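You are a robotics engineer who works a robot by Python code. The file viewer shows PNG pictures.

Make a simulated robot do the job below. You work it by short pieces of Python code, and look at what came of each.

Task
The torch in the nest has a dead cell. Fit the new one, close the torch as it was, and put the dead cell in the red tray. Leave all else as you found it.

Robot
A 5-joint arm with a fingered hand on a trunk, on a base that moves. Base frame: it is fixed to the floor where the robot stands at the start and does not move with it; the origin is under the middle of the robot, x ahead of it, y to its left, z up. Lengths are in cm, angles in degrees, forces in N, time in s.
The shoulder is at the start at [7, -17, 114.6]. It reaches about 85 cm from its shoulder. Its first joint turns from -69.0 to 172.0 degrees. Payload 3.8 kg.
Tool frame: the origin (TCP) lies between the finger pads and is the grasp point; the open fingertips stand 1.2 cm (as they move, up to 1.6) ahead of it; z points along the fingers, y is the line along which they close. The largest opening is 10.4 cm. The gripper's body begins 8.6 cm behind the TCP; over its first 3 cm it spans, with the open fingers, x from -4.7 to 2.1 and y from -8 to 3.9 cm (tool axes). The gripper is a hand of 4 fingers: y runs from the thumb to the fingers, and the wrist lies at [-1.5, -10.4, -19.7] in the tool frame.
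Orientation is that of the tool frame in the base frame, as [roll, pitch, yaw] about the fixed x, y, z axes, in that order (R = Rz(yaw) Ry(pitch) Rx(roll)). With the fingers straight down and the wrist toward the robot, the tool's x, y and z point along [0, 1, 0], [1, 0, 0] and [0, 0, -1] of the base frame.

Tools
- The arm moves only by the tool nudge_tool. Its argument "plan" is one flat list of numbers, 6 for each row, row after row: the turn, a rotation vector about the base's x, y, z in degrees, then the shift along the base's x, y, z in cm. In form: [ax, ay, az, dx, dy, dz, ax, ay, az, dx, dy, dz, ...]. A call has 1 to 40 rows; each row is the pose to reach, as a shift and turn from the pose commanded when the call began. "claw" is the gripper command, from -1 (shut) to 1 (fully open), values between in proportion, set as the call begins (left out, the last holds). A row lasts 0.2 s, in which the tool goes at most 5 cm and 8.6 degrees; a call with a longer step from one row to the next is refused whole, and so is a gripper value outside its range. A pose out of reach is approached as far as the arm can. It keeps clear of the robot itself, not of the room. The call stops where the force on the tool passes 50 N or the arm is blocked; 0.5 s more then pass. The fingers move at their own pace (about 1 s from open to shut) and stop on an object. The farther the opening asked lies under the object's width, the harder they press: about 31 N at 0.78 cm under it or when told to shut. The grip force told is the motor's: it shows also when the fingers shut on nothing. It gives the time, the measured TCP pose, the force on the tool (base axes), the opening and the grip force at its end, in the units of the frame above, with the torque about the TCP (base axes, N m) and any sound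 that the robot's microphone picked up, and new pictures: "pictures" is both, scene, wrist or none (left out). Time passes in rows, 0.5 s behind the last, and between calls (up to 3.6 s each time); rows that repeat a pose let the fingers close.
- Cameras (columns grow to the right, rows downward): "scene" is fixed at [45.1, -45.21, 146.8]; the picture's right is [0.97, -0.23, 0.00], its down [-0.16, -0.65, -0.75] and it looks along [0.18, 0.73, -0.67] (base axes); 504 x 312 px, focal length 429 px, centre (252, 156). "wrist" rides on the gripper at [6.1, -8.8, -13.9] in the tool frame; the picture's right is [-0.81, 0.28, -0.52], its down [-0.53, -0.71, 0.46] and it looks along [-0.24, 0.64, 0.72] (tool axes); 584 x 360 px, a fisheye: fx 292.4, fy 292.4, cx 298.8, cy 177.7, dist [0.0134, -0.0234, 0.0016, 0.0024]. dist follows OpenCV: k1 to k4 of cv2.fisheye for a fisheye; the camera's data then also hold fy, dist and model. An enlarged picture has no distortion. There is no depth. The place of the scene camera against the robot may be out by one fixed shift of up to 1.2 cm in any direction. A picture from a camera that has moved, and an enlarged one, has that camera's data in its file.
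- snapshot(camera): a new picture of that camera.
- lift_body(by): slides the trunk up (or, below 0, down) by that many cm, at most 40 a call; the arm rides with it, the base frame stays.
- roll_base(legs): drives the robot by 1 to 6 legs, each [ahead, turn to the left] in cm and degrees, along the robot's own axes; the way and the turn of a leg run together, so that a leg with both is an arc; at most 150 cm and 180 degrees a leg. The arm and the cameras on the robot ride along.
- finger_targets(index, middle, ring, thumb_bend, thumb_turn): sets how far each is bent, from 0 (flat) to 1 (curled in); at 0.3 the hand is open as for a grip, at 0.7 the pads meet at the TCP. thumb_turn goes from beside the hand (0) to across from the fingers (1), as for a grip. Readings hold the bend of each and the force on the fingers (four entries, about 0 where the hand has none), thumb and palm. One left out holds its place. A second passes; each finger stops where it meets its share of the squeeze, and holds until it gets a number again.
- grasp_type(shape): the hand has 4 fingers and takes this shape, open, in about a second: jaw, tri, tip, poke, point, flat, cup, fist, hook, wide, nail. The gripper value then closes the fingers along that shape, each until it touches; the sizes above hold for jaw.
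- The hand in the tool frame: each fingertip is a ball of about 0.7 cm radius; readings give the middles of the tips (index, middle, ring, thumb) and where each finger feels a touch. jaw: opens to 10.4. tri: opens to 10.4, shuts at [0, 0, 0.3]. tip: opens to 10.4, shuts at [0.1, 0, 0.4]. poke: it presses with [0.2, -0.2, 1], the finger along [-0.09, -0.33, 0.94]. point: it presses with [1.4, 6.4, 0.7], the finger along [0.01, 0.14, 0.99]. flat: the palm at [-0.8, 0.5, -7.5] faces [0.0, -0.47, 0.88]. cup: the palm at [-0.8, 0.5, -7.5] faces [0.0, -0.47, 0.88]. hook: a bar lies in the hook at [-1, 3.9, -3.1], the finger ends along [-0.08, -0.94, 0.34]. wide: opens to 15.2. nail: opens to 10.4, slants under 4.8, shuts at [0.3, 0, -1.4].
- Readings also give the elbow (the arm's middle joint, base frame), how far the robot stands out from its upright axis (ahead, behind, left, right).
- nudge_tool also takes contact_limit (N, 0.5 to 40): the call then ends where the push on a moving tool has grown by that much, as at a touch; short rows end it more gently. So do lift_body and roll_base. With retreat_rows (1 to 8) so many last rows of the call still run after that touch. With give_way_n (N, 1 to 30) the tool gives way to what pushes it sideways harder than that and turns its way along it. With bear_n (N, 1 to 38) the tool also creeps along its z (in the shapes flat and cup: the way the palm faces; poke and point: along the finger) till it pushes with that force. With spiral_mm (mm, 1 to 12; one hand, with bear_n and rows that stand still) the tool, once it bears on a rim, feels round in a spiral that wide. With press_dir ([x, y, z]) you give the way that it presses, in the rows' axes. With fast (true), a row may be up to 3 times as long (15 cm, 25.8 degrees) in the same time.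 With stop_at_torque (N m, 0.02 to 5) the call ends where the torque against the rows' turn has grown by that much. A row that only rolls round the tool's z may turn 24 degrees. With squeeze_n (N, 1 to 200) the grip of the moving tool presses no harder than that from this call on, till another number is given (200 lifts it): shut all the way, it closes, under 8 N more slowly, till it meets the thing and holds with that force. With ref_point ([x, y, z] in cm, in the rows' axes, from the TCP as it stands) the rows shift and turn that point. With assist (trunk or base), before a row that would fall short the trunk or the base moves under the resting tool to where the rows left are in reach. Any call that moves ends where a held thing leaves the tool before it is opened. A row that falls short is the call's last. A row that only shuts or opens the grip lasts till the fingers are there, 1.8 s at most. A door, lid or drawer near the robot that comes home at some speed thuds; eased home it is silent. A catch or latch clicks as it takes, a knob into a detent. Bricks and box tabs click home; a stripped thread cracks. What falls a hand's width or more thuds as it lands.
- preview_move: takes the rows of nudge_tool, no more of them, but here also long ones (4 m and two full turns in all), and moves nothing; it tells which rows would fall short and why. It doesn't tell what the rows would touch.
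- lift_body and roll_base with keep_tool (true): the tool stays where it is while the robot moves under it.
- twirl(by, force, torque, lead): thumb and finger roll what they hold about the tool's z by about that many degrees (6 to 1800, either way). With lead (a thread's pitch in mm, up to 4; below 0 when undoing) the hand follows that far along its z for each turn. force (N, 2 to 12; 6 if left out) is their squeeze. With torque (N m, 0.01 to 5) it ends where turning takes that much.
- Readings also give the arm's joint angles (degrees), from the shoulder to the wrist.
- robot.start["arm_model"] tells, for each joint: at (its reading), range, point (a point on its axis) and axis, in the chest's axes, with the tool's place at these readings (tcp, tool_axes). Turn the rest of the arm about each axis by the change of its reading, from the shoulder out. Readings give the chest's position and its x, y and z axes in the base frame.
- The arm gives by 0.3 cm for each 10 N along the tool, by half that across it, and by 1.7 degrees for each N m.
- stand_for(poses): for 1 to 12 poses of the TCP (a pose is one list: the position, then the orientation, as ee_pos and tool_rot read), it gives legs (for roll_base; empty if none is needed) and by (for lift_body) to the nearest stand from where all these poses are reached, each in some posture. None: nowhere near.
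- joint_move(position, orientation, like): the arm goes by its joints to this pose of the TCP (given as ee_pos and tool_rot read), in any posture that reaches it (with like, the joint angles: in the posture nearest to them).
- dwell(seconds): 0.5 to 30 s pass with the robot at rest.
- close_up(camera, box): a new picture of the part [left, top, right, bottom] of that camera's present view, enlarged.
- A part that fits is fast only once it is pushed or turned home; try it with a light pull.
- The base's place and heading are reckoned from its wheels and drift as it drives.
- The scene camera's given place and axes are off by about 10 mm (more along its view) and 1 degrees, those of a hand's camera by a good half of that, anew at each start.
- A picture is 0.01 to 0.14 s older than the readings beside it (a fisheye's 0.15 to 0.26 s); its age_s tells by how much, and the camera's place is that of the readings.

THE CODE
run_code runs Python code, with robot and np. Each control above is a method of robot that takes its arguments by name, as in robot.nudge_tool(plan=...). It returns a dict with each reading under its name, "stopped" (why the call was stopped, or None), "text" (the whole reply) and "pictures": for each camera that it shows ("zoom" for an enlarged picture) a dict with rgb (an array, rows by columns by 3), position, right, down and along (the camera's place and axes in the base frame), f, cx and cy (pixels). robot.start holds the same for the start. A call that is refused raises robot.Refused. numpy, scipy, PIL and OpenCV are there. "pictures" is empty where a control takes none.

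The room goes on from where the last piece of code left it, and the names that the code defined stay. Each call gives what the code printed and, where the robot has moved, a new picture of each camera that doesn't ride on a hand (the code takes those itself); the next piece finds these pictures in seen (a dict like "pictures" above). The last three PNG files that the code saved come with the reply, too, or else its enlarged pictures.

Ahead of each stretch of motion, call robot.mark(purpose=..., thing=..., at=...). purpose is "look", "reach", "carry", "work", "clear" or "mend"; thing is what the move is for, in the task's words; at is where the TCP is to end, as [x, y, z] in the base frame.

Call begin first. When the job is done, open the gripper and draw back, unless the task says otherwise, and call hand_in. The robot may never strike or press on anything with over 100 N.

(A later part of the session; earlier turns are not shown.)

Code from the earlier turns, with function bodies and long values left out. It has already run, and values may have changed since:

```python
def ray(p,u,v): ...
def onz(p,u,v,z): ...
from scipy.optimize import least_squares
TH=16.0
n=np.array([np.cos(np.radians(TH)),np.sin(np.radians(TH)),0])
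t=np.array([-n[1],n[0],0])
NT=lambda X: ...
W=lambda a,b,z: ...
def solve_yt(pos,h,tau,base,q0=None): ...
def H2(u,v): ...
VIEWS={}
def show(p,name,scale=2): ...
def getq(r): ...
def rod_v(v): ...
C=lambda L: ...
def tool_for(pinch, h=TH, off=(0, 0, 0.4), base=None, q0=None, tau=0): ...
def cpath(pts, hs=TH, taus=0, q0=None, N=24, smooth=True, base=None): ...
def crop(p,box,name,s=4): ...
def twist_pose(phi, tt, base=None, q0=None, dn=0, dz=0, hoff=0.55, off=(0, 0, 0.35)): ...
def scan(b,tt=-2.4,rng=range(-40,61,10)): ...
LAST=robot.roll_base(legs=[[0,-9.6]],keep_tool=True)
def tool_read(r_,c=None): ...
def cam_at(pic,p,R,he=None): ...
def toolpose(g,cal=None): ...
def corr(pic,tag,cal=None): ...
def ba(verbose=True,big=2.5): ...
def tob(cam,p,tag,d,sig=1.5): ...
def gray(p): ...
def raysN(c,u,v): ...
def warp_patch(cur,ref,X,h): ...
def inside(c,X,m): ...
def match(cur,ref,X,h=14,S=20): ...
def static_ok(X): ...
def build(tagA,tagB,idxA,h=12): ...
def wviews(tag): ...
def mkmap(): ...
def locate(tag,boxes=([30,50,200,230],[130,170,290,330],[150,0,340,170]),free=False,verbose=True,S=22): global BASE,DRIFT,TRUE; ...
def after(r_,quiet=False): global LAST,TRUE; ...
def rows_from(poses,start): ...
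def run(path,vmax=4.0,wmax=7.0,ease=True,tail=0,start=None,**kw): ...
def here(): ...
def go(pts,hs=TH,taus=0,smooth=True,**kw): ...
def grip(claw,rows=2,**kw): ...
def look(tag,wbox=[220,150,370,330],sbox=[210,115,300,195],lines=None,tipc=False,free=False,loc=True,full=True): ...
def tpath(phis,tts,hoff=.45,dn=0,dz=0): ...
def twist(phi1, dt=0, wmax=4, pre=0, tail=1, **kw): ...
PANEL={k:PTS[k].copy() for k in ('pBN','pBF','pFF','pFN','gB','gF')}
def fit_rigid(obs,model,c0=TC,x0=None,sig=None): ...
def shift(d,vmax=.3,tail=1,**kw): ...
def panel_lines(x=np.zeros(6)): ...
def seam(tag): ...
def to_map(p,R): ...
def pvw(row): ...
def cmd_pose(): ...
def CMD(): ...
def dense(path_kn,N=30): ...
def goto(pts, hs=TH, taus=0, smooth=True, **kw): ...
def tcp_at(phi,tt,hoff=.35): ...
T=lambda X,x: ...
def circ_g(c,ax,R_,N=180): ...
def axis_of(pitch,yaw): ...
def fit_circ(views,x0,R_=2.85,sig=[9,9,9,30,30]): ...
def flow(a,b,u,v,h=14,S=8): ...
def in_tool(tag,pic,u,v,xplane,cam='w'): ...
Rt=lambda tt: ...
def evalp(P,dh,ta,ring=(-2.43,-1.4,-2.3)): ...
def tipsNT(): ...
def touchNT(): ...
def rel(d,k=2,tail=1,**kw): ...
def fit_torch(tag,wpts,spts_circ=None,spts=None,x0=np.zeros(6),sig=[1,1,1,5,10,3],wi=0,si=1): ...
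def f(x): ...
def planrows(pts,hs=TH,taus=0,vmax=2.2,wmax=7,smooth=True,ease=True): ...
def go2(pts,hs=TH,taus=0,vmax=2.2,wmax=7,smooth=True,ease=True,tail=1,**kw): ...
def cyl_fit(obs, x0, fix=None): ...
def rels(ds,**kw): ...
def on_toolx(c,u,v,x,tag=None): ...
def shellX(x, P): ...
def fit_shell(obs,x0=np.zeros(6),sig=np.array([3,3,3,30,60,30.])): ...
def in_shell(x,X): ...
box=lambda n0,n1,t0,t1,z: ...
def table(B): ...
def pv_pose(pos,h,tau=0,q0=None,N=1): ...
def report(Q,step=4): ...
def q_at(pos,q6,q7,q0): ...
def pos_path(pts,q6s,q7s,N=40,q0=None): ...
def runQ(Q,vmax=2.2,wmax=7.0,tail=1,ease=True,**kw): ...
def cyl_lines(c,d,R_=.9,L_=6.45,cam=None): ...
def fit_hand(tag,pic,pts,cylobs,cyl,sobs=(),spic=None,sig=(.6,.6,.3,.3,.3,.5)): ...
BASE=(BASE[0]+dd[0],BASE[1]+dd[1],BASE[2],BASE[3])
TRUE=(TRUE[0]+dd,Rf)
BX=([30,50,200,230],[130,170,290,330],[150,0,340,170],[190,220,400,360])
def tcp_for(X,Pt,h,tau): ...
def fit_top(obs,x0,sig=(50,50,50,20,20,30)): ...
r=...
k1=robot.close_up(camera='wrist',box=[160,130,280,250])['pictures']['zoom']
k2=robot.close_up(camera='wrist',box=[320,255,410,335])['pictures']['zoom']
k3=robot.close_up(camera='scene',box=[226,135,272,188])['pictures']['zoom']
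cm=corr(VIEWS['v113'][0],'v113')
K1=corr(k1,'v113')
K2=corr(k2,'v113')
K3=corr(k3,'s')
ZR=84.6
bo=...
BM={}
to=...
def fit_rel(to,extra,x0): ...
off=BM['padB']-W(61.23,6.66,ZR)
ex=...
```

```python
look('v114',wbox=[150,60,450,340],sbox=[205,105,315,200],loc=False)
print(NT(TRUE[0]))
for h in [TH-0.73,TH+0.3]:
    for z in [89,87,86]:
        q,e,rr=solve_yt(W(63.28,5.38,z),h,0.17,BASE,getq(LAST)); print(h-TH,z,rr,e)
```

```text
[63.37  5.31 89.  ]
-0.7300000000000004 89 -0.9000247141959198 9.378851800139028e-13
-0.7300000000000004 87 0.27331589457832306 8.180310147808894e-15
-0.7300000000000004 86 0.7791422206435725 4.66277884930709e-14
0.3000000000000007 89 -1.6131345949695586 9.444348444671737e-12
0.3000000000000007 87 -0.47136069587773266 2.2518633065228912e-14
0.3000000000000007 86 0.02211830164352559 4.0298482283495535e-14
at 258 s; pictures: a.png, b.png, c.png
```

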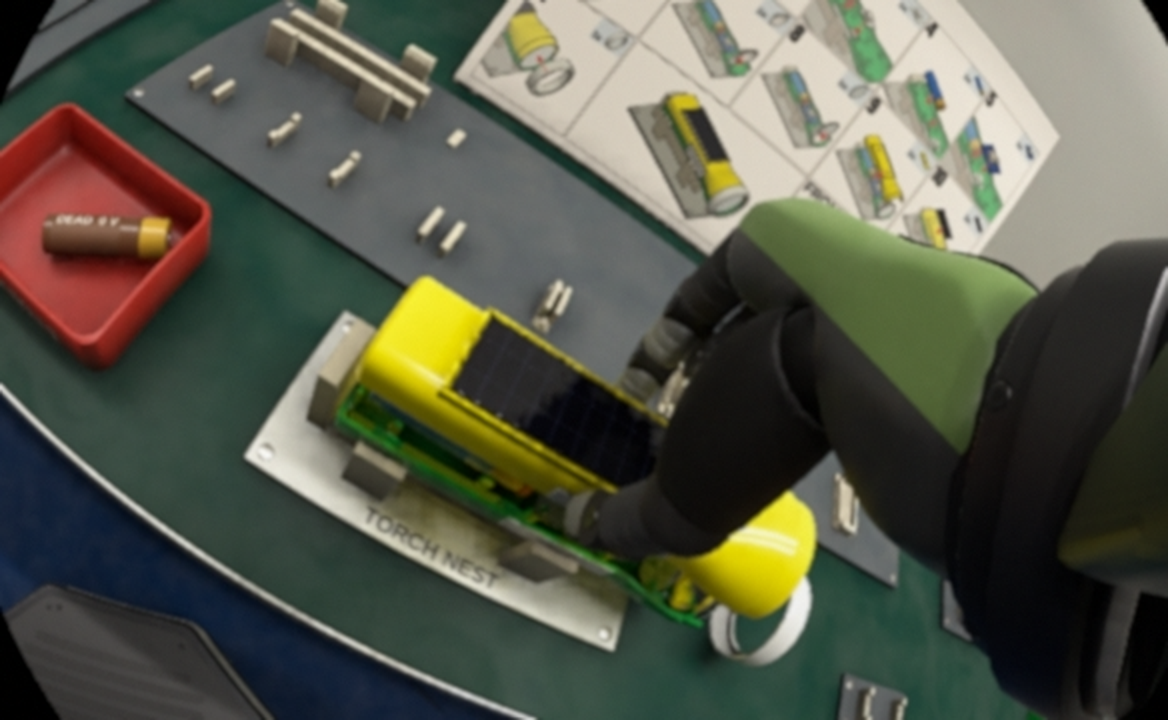

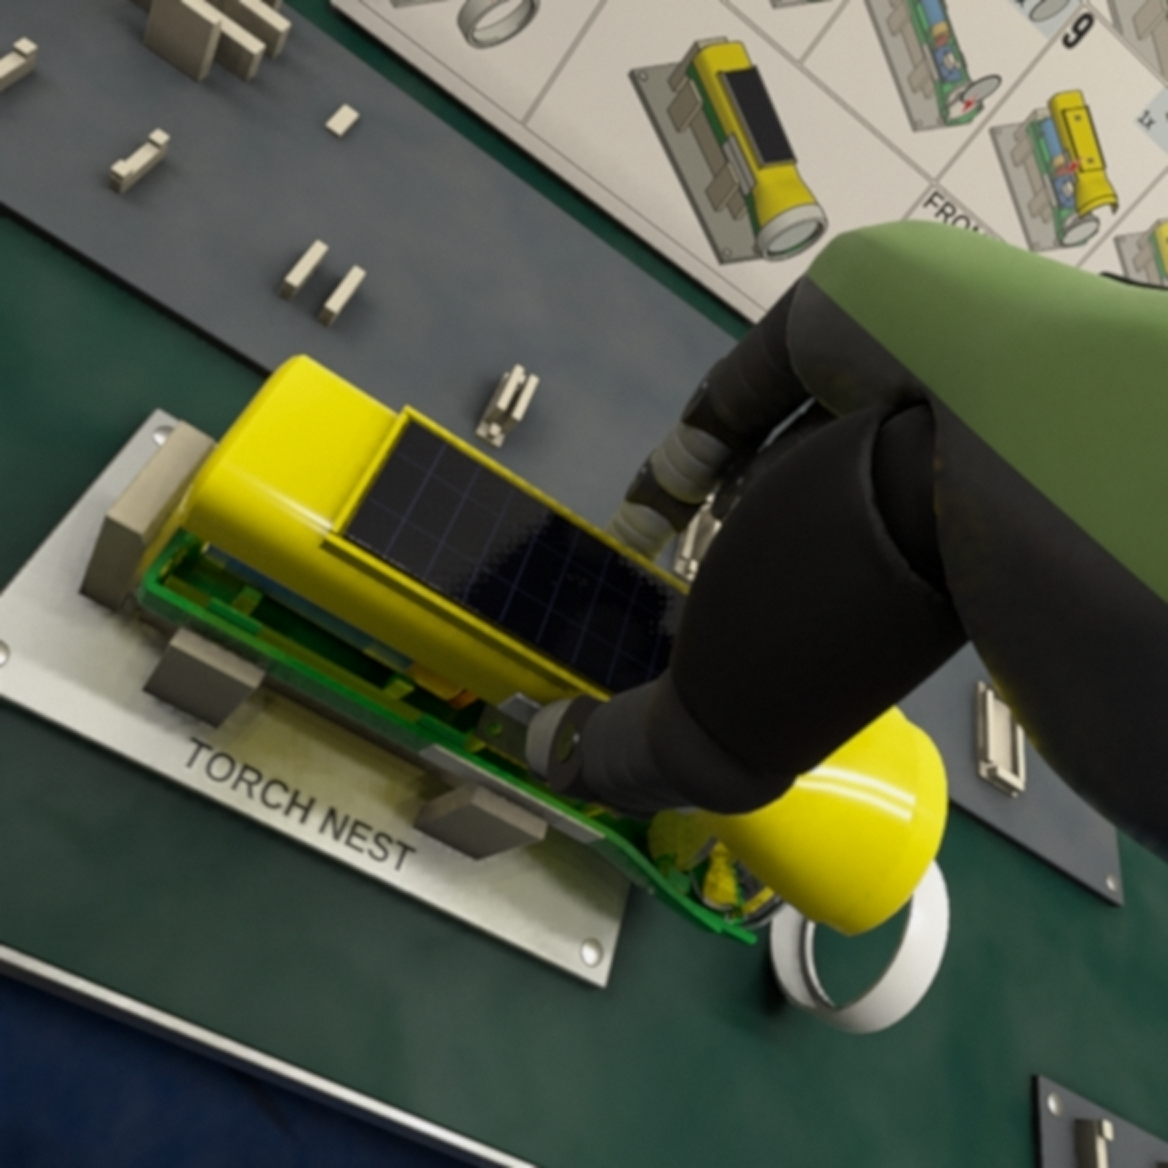

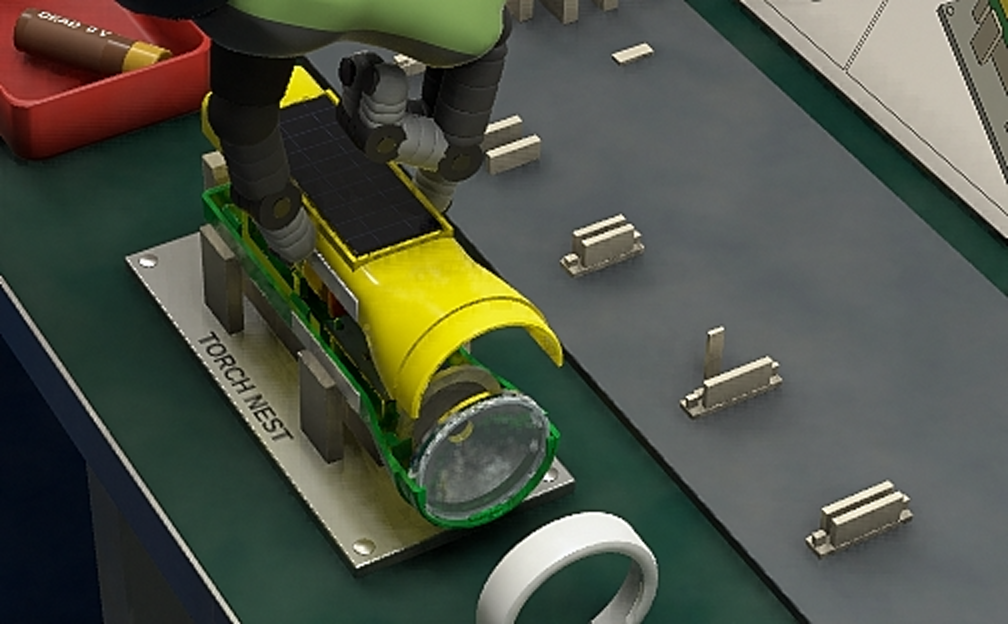

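```python
robot.mark(purpose='carry',thing='top shell of the torch',at=[float(x) for x in W(63.28,5.38,86.0)])
r=go2([W(63.28,5.38,87.0)],hs=TH+0.3,taus=-0.2,vmax=0.7,tail=3,contact_limit=5)
assert r is not None
look('v115',wbox=[170,150,400,340],sbox=[220,120,300,195],loc=False)
```

```text
t 260.1 stopped: None | map [63.24  5.2  87.02] yaw 0.0 roll -0.1 tilt -0.3
  F [-0.19  0.06  0.2 ] tq [-0.01 -0.02  0.01] w 3.57 ff [6.4, 0.0, 0.1, 0.1, 6.4, 0.0] q [-32.8  29.6 122.2 -56.7  43.3] H 137.8 tips [0.02, 2.4, 0.44] [-0.01, -2.58, 0.36]
  > mean force: [-0.13, -0.11, -0.2]
  > touch: [[0.07, 1.97, 0.39], -, -, [-0.06, -2.04, 0.34]]
  aim [63.28  5.38 87.  ] roll 0.0
at 260 s; pictures: scene, a.png, b.png, c.png
```

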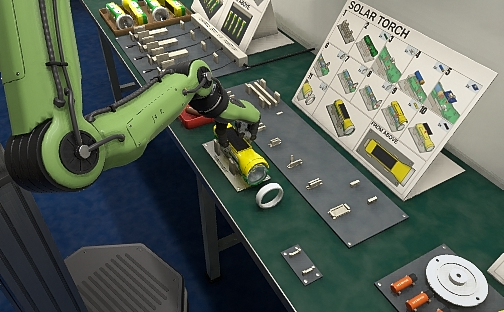

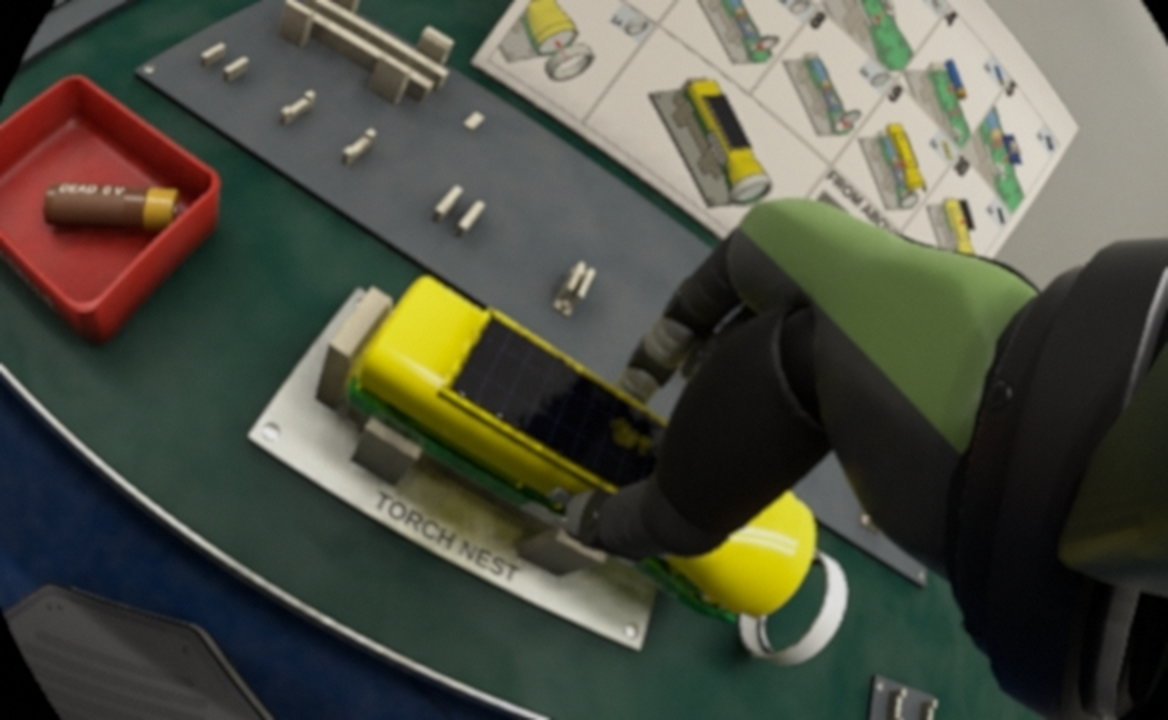

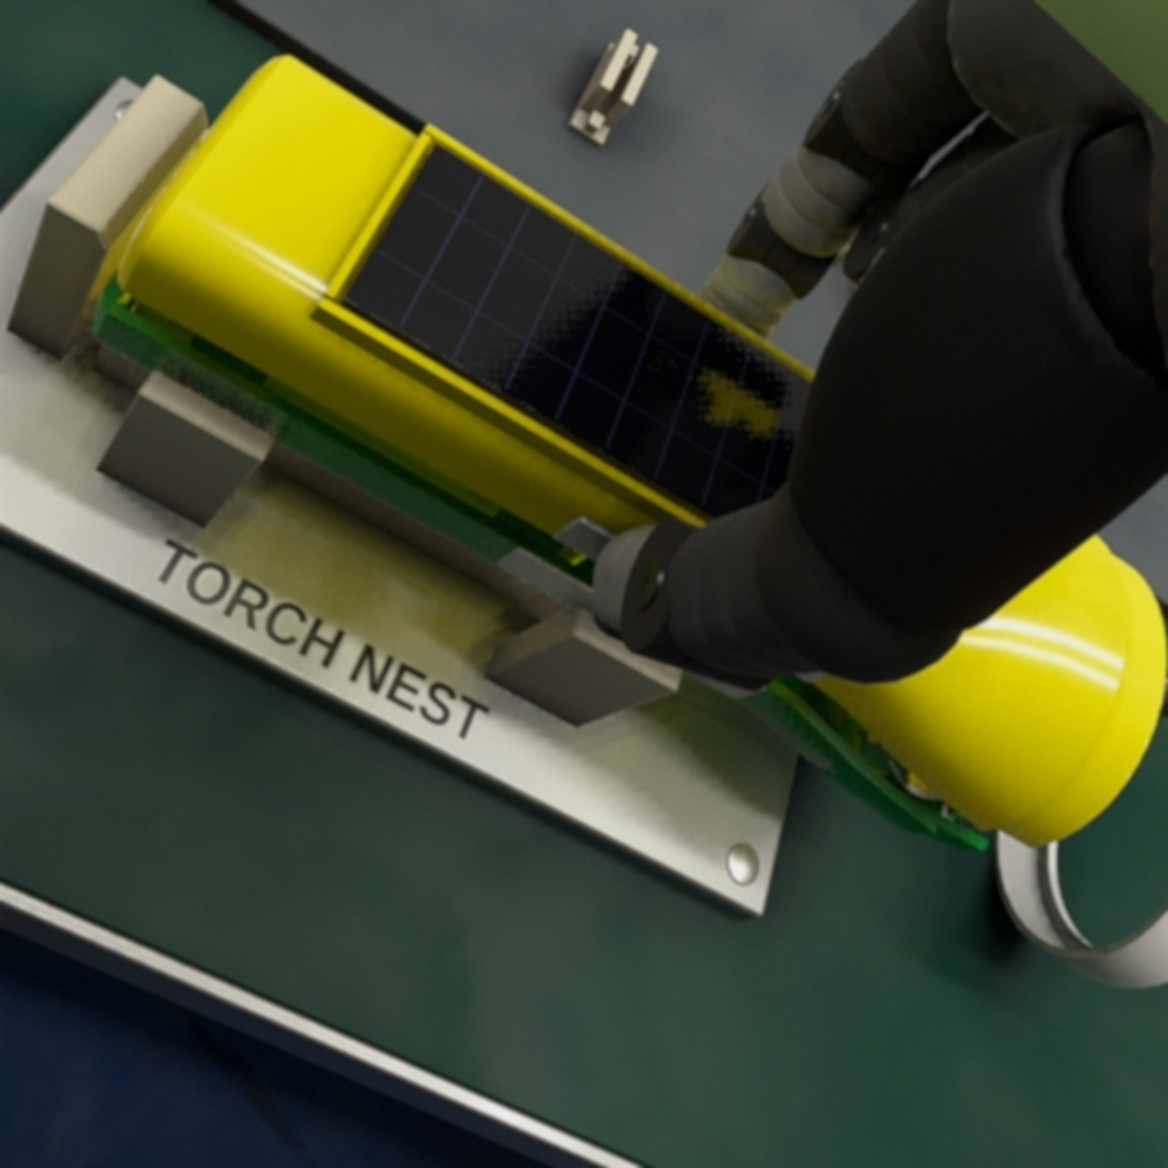

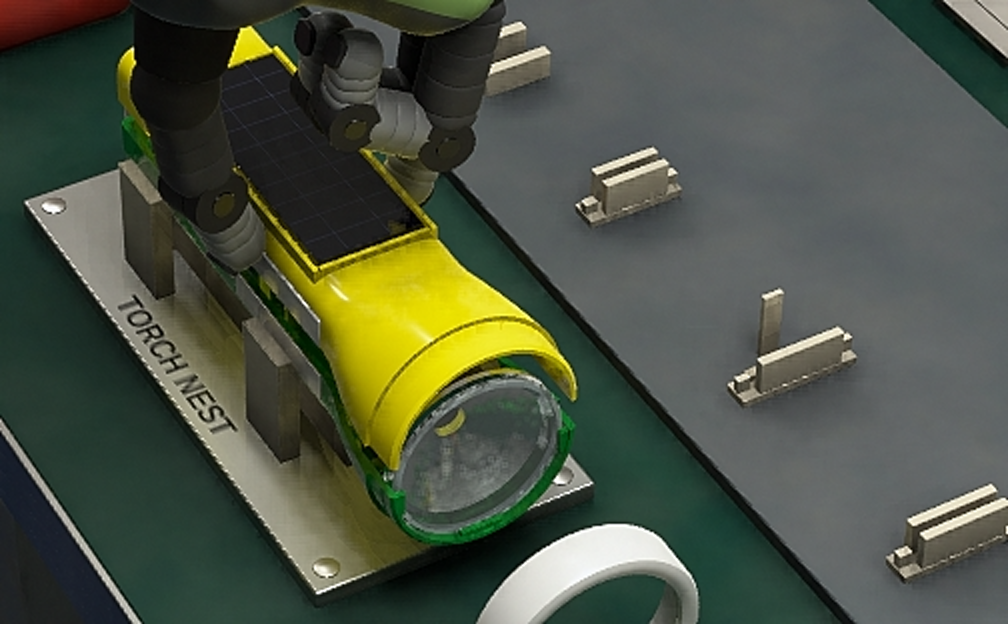

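```python
locate2('v115',0.1) if False else None
a1=robot.close_up(camera='wrist',box=[160,170,230,240])['pictures']['zoom']
a2=robot.close_up(camera='wrist',box=[325,255,400,330])['pictures']['zoom']
a3=robot.close_up(camera='scene',box=[230,145,278,190])['pictures']['zoom']
show(a1,'a.png');show(a2,'b.png');show(a3,'c.png')
import inspect
print(BX)
```

```text
(tag, sg=(0.3, 0.3, 0.3, 0.5, 0.5, 0.5), boxes=([30, 50, 200, 230], [130, 170, 290, 330], [150, 0, 340, 170]), free=False, verbose=True, S=22)
([30, 50, 200, 230], [130, 170, 290, 330], [150, 0, 340, 170], [190, 220, 400, 360])
at 260 s; pictures: a.png, b.png, c.png
```

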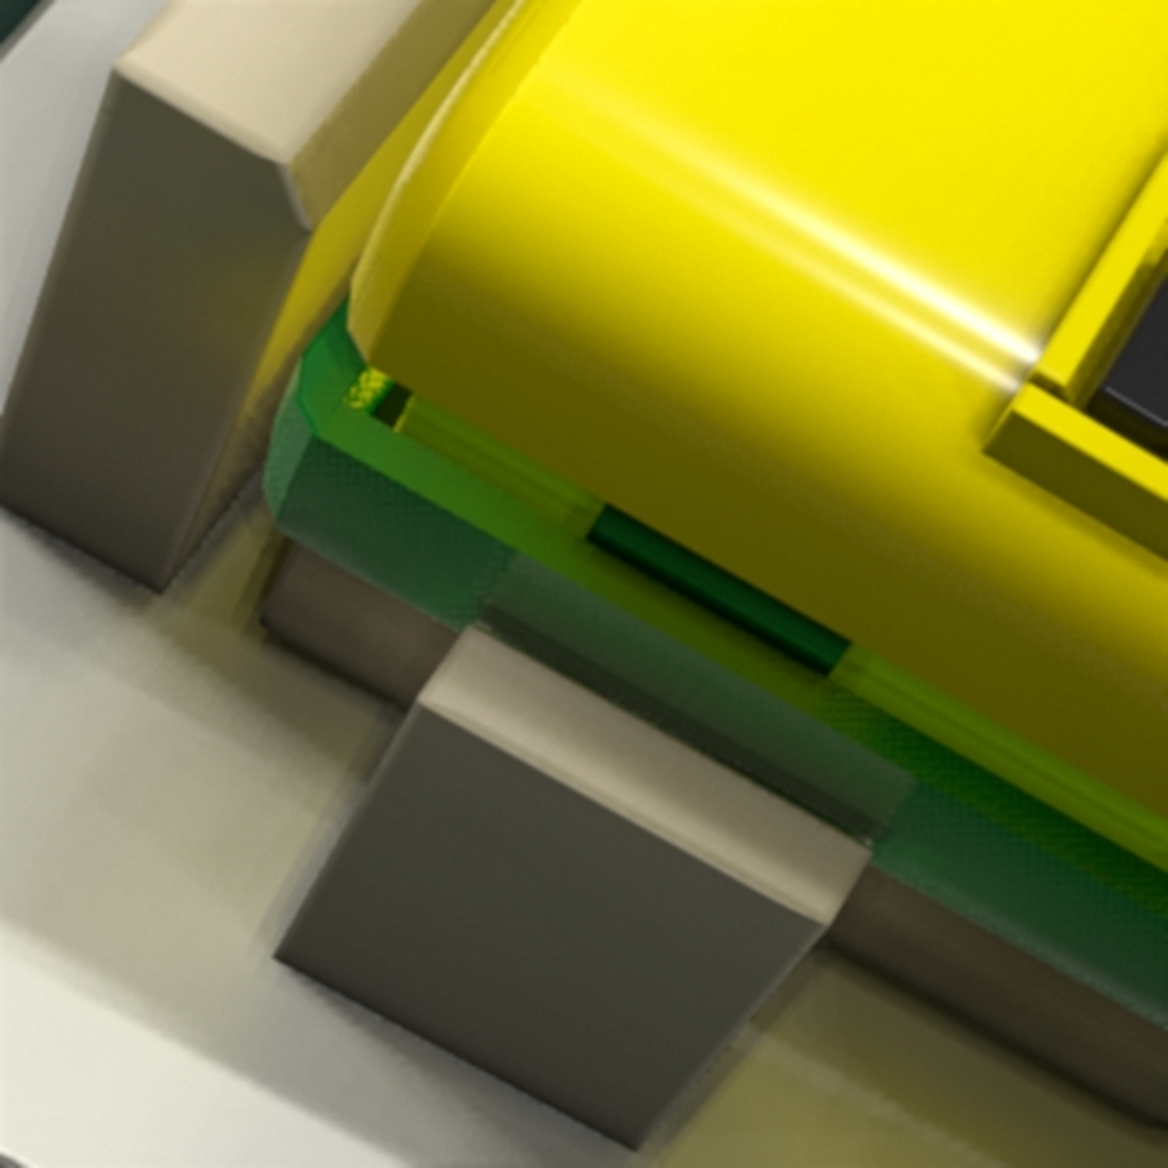

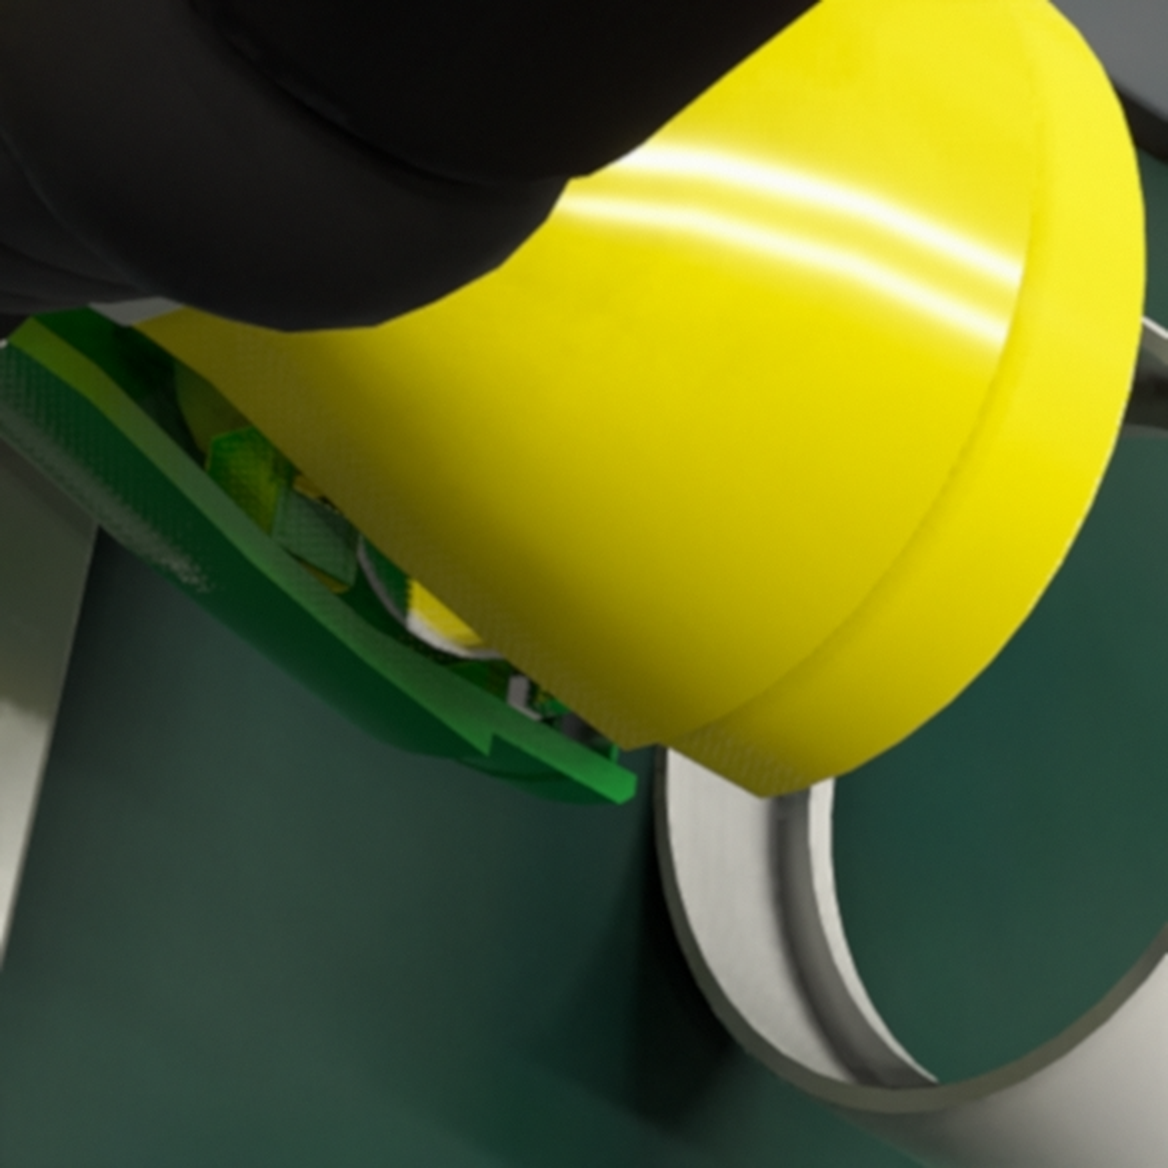

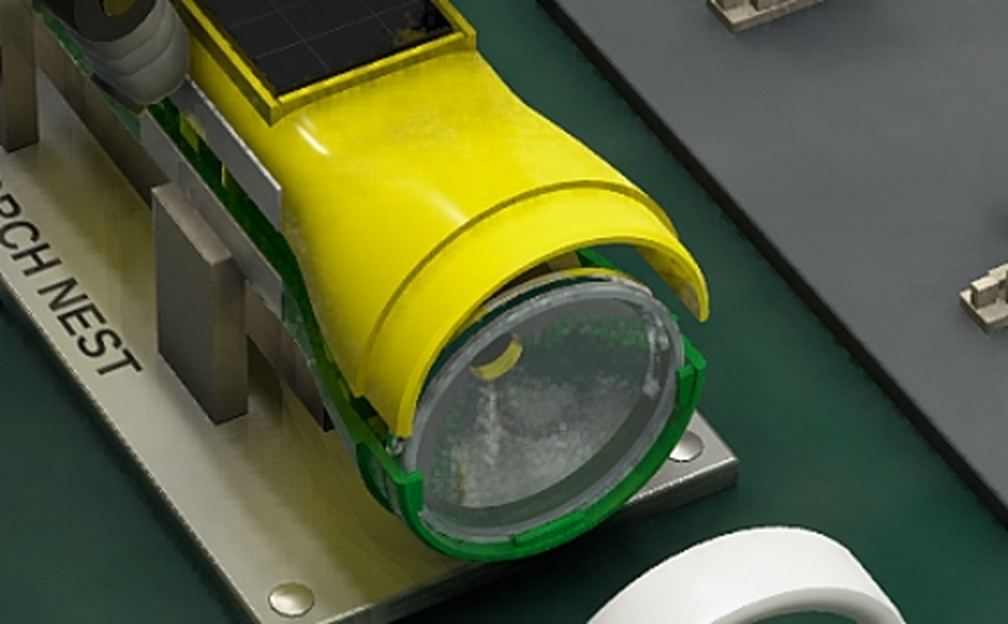

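```python
locate2('v115')
def fit_pairs(pairs,x0=(0,0,1,0,0,0),sig=None):
    C0=W(63.2,5.3,ZR); TT=lambda X,x:C0+rod_v(x[3]*n+x[4]*t+[0,0,x[5]])@(X-C0)+W(*x[:3])
    P=[]
    for nm,c,b,tp in pairs:
        o,d=ray(c,*H2(*b)); X=o+d*(ZR-o[2])/d[2]; P.append((X,)+tuple(ray(c,*H2(*tp)))); print(nm,NT(X),NT(BM[nm]) if nm in BM else '')
    def f(x):
        out=[]
        for X0,o,d in P:
            X=TT(X0,x)-o; out+=list((X-d*(X@d))/.02)
        return np.array(out)
    s=least_squares(f,np.array(x0,float),loss='soft_l1'); x=s.x
    print('top rel. bottom: dn %.2f dt %.2f dz %.2f  pitch(tail up) %.2f roll(far down) %.2f yaw %.2f'%tuple(x)); print(' err',(np.linalg.norm(s.fun.reshape(-1,3),axis=1)*.02).round(2))
    for nm,X in [('front',W(63.2,-3.1,ZR)),('tail',W(63.2,14,ZR))]: print(' ',nm,NT(TT(X,x)-X))
    return x
c1,c2,c3,c0=corr(a1,'v115'),corr(a2,'v115'),corr(a3,'s'),corr(VIEWS['v115'][0],'v115')
x115=fit_pairs([('tail',c1,(318,432),(372,366)),('step',c2,(489,755),(624,751)),('fN',c2,(621,804),(763,798)),('padB',c0,(497,563),(551,535)),('fN',c3,(404,479),(398,437)),('fF',c3,(706,362),(709,318)),('padF',c3,(280,281),(281,232))])
a4=robot.close_up(camera='scene',box=[222,128,252,158])['pictures']['zoom']; a5=robot.close_up(camera='scene',box=[244,160,268,184])['pictures']['zoom']
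show(a4,'a.png');show(a5,'b.png')
```

```text
locate v115 n 44 inl 42 med 0.40 corr [0.02 0.07 0.03] [0.03 0.12 0.23] -> NT [63.24  5.27 87.02] yaw 0.31 roll -0.00 tilt -0.18
tail [61.19 13.43 84.6 ] [61.19 13.48 84.6 ]
step [60.37 -2.12 84.6 ] [60.37 -2.13 84.6 ]
fN [60.5  -3.12 84.6 ] [60.55 -3.15 84.6 ]
padB [60.75  6.71 84.6 ] [61.08  6.42 84.6 ]
fN [60.67 -3.07 84.6 ] [60.55 -3.15 84.6 ]
fF [65.87 -3.1  84.6 ] [65.83 -3.11 84.6 ]
padF [61.1   1.63 84.6 ] [61.05  1.67 84.6 ]
top rel. bottom: dn -0.11 dt -0.09 dz 1.13  pitch(tail up) 0.89 roll(far down) 0.66 yaw 0.67
 err [0.04 0.03 0.01 0.35 0.13 0.   0.05]
  front [-0.02 -0.09  1.  ]
  tail [-0.22 -0.09  1.26]
at 260 s; pictures: a.png, b.png
```

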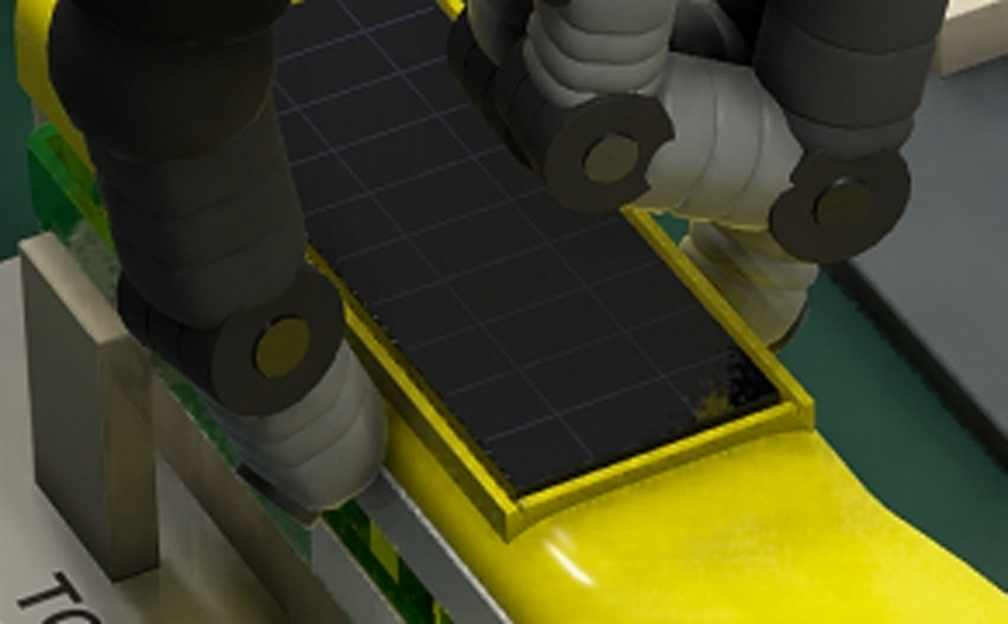

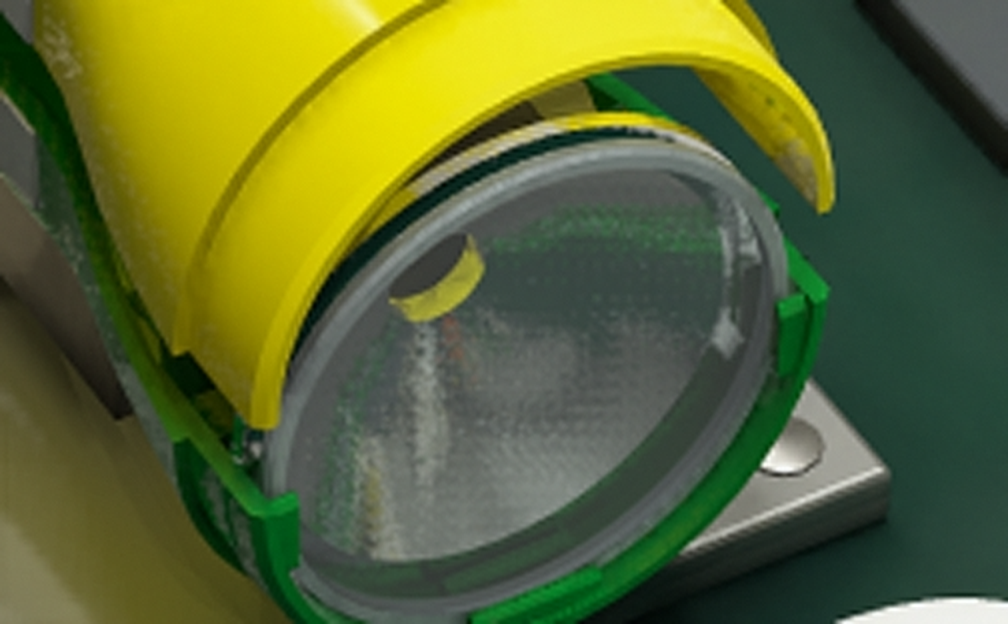

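```python
a6=robot.close_up(camera='scene',box=[217,127,233,143])['pictures']['zoom']; a7=robot.close_up(camera='wrist',box=[255,228,305,278])['pictures']['zoom']
show(a6,'a.png');show(a7,'b.png')
c5=corr(a5,'s')
base_pairs=[('tail',c1,(318,432),(372,366)),('step',c2,(489,755),(624,751)),('fN',c2,(621,804),(763,798)),('step',c5,(176,440),(172,353)),('fN',c5,(268,517),(252,428)),('fF',c5,(829,295),(833,208)),('padF',c3,(280,281),(281,232))]
x115=fit_pairs(base_pairs)
```

```text
tail [61.19 13.43 84.6 ] [61.19 13.48 84.6 ]
step [60.37 -2.12 84.6 ] [60.37 -2.13 84.6 ]
fN [60.5  -3.12 84.6 ] [60.55 -3.15 84.6 ]
step [60.42 -2.06 84.6 ] [60.37 -2.13 84.6 ]
fN [60.64 -3.18 84.6 ] [60.55 -3.15 84.6 ]
fF [65.82 -3.17 84.6 ] [65.83 -3.11 84.6 ]
padF [61.1   1.63 84.6 ] [61.05  1.67 84.6 ]
top rel. bottom: dn -0.04 dt -0.08 dz 0.94  pitch(tail up) -0.88 roll(far down) 0.32 yaw -0.15
 err [0.02 0.01 0.02 0.02 0.11 0.01 0.07]
  front [-0.06 -0.08  1.07]
  tail [-0.01 -0.08  0.81]
at 260 s; pictures: a.png, b.png
```

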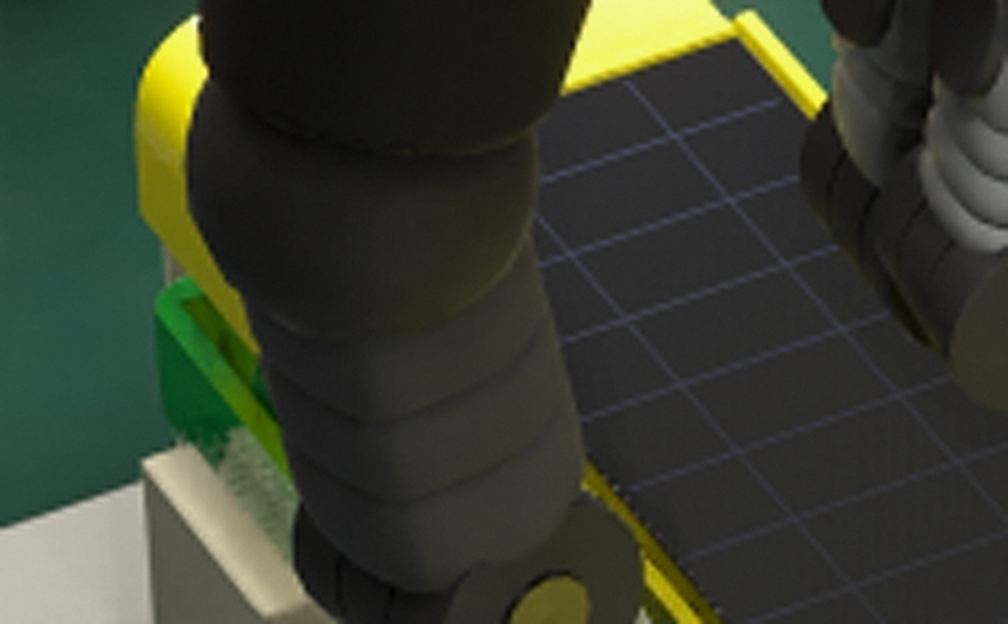

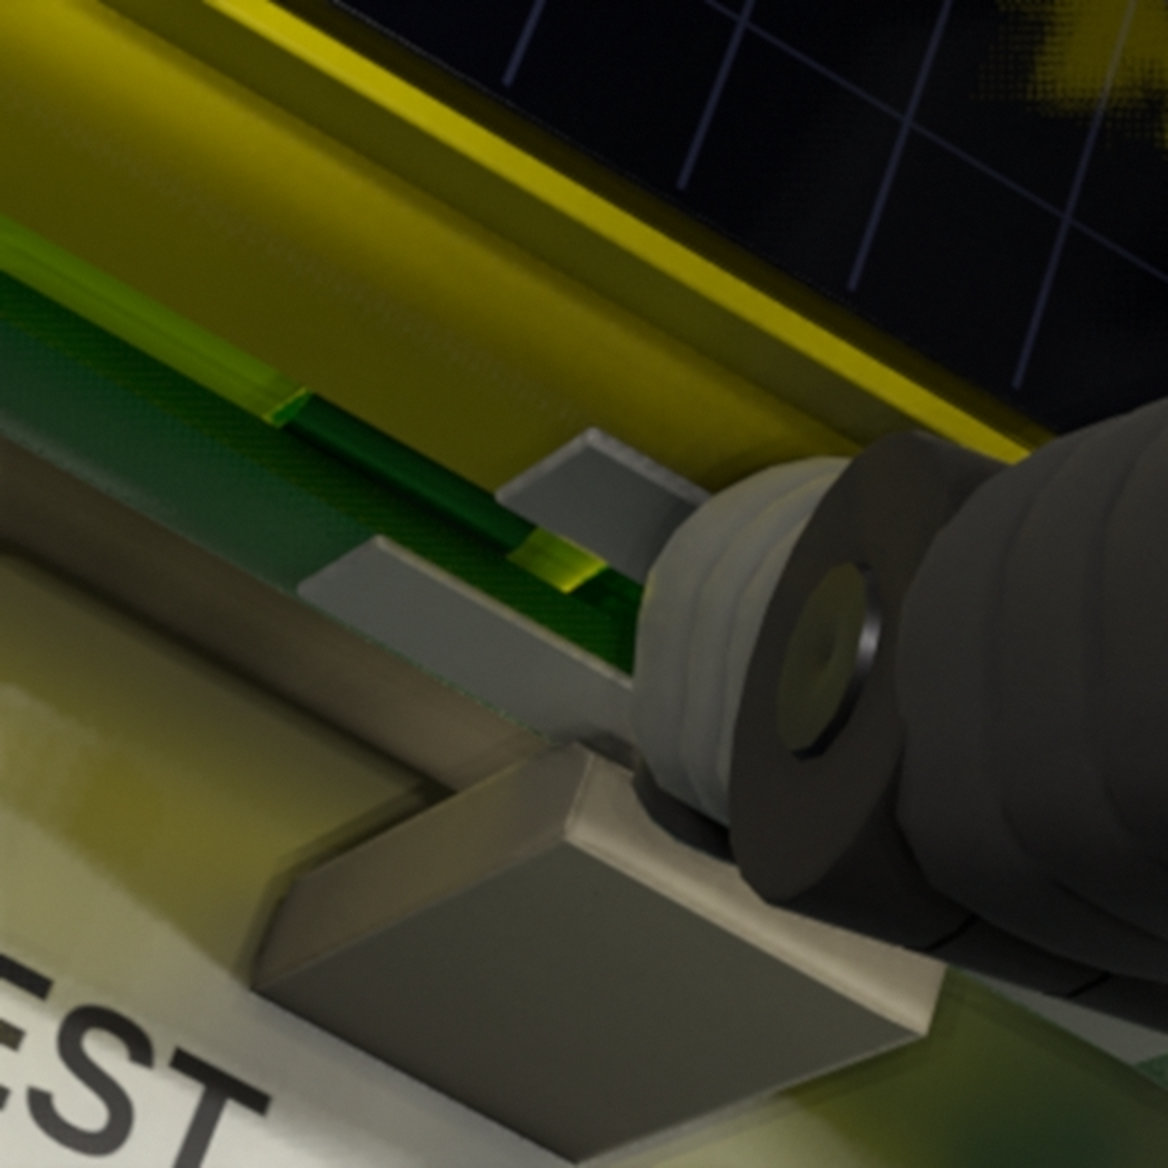

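```python
c6,c7=corr(a6,'s'),corr(a7,'v115')
x115=fit_pairs(base_pairs+[('tail',c6,(158,310),(141,210)),('padB',c7,(378,539),(497,496))])
```

```text
tail [61.19 13.43 84.6 ] [61.19 13.48 84.6 ]
step [60.37 -2.12 84.6 ] [60.37 -2.13 84.6 ]
fN [60.5  -3.12 84.6 ] [60.55 -3.15 84.6 ]
step [60.42 -2.06 84.6 ] [60.37 -2.13 84.6 ]
fN [60.64 -3.18 84.6 ] [60.55 -3.15 84.6 ]
fF [65.82 -3.17 84.6 ] [65.83 -3.11 84.6 ]
padF [61.1   1.63 84.6 ] [61.05  1.67 84.6 ]
tail [61.19 13.38 84.6 ] [61.19 13.48 84.6 ]
padB [61.13  6.45 84.6 ] [61.08  6.42 84.6 ]
top rel. bottom: dn -0.08 dt -0.08 dz 1.03  pitch(tail up) -0.19 roll(far down) 0.42 yaw 0.20
 err [0.03 0.02 0.02 0.02 0.12 0.01 0.06 0.01 0.02]
  front [-0.05 -0.08  1.06]
  tail [-0.11 -0.08  1.  ]
at 260 s; pictures: none, as the robot has not moved
```

```python
r=rels([(0.07,0.08,-0.25),(0.07,0.08,-0.5),(0.07,0.08,-0.68),(0.07,0.08,-0.82),(0.07,0.08,-0.94),(0.07,0.08,-1.04),(0.07,0.08,-1.12),(0.07,0.08,-1.12),(0.07,0.08,-1.12)],contact_limit=4)
def shots():
    global a1,a2,a3
    a1=robot.close_up(camera='wrist',box=[160,165,300,290])['pictures']['zoom']
    a2=robot.close_up(camera='wrist',box=[325,255,400,330])['pictures']['zoom']
    a3=robot.close_up(camera='scene',box=[215,128,285,190])['pictures']['zoom']
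    show(a1,'a.png');show(a2,'b.png');show(a3,'c.png')
shots()
```

```text
t 262.1 stopped: None | map [63.47  5.38 85.91] yaw 0.2 roll 0.2 tilt -0.1
  F [ 0.27 -0.49  2.3 ] tq [ 0.02 -0.05  0.01] w 3.57 ff [6.4, 0.0, 0.1, 0.0, 6.7, 0.0] q [-32.   28.2 119.9 -55.   41.9] H 137.81 tips [0.02, 2.4, 0.44] [-0.01, -2.58, 0.36]
  > mean force: [-0.02, 0.1, 1.41]
  > touch: [[-0.07, 1.92, 0.46], -, -, [-0.05, -2.04, 0.33]]
at 262 s; pictures: scene, a.png, b.png, c.png
```

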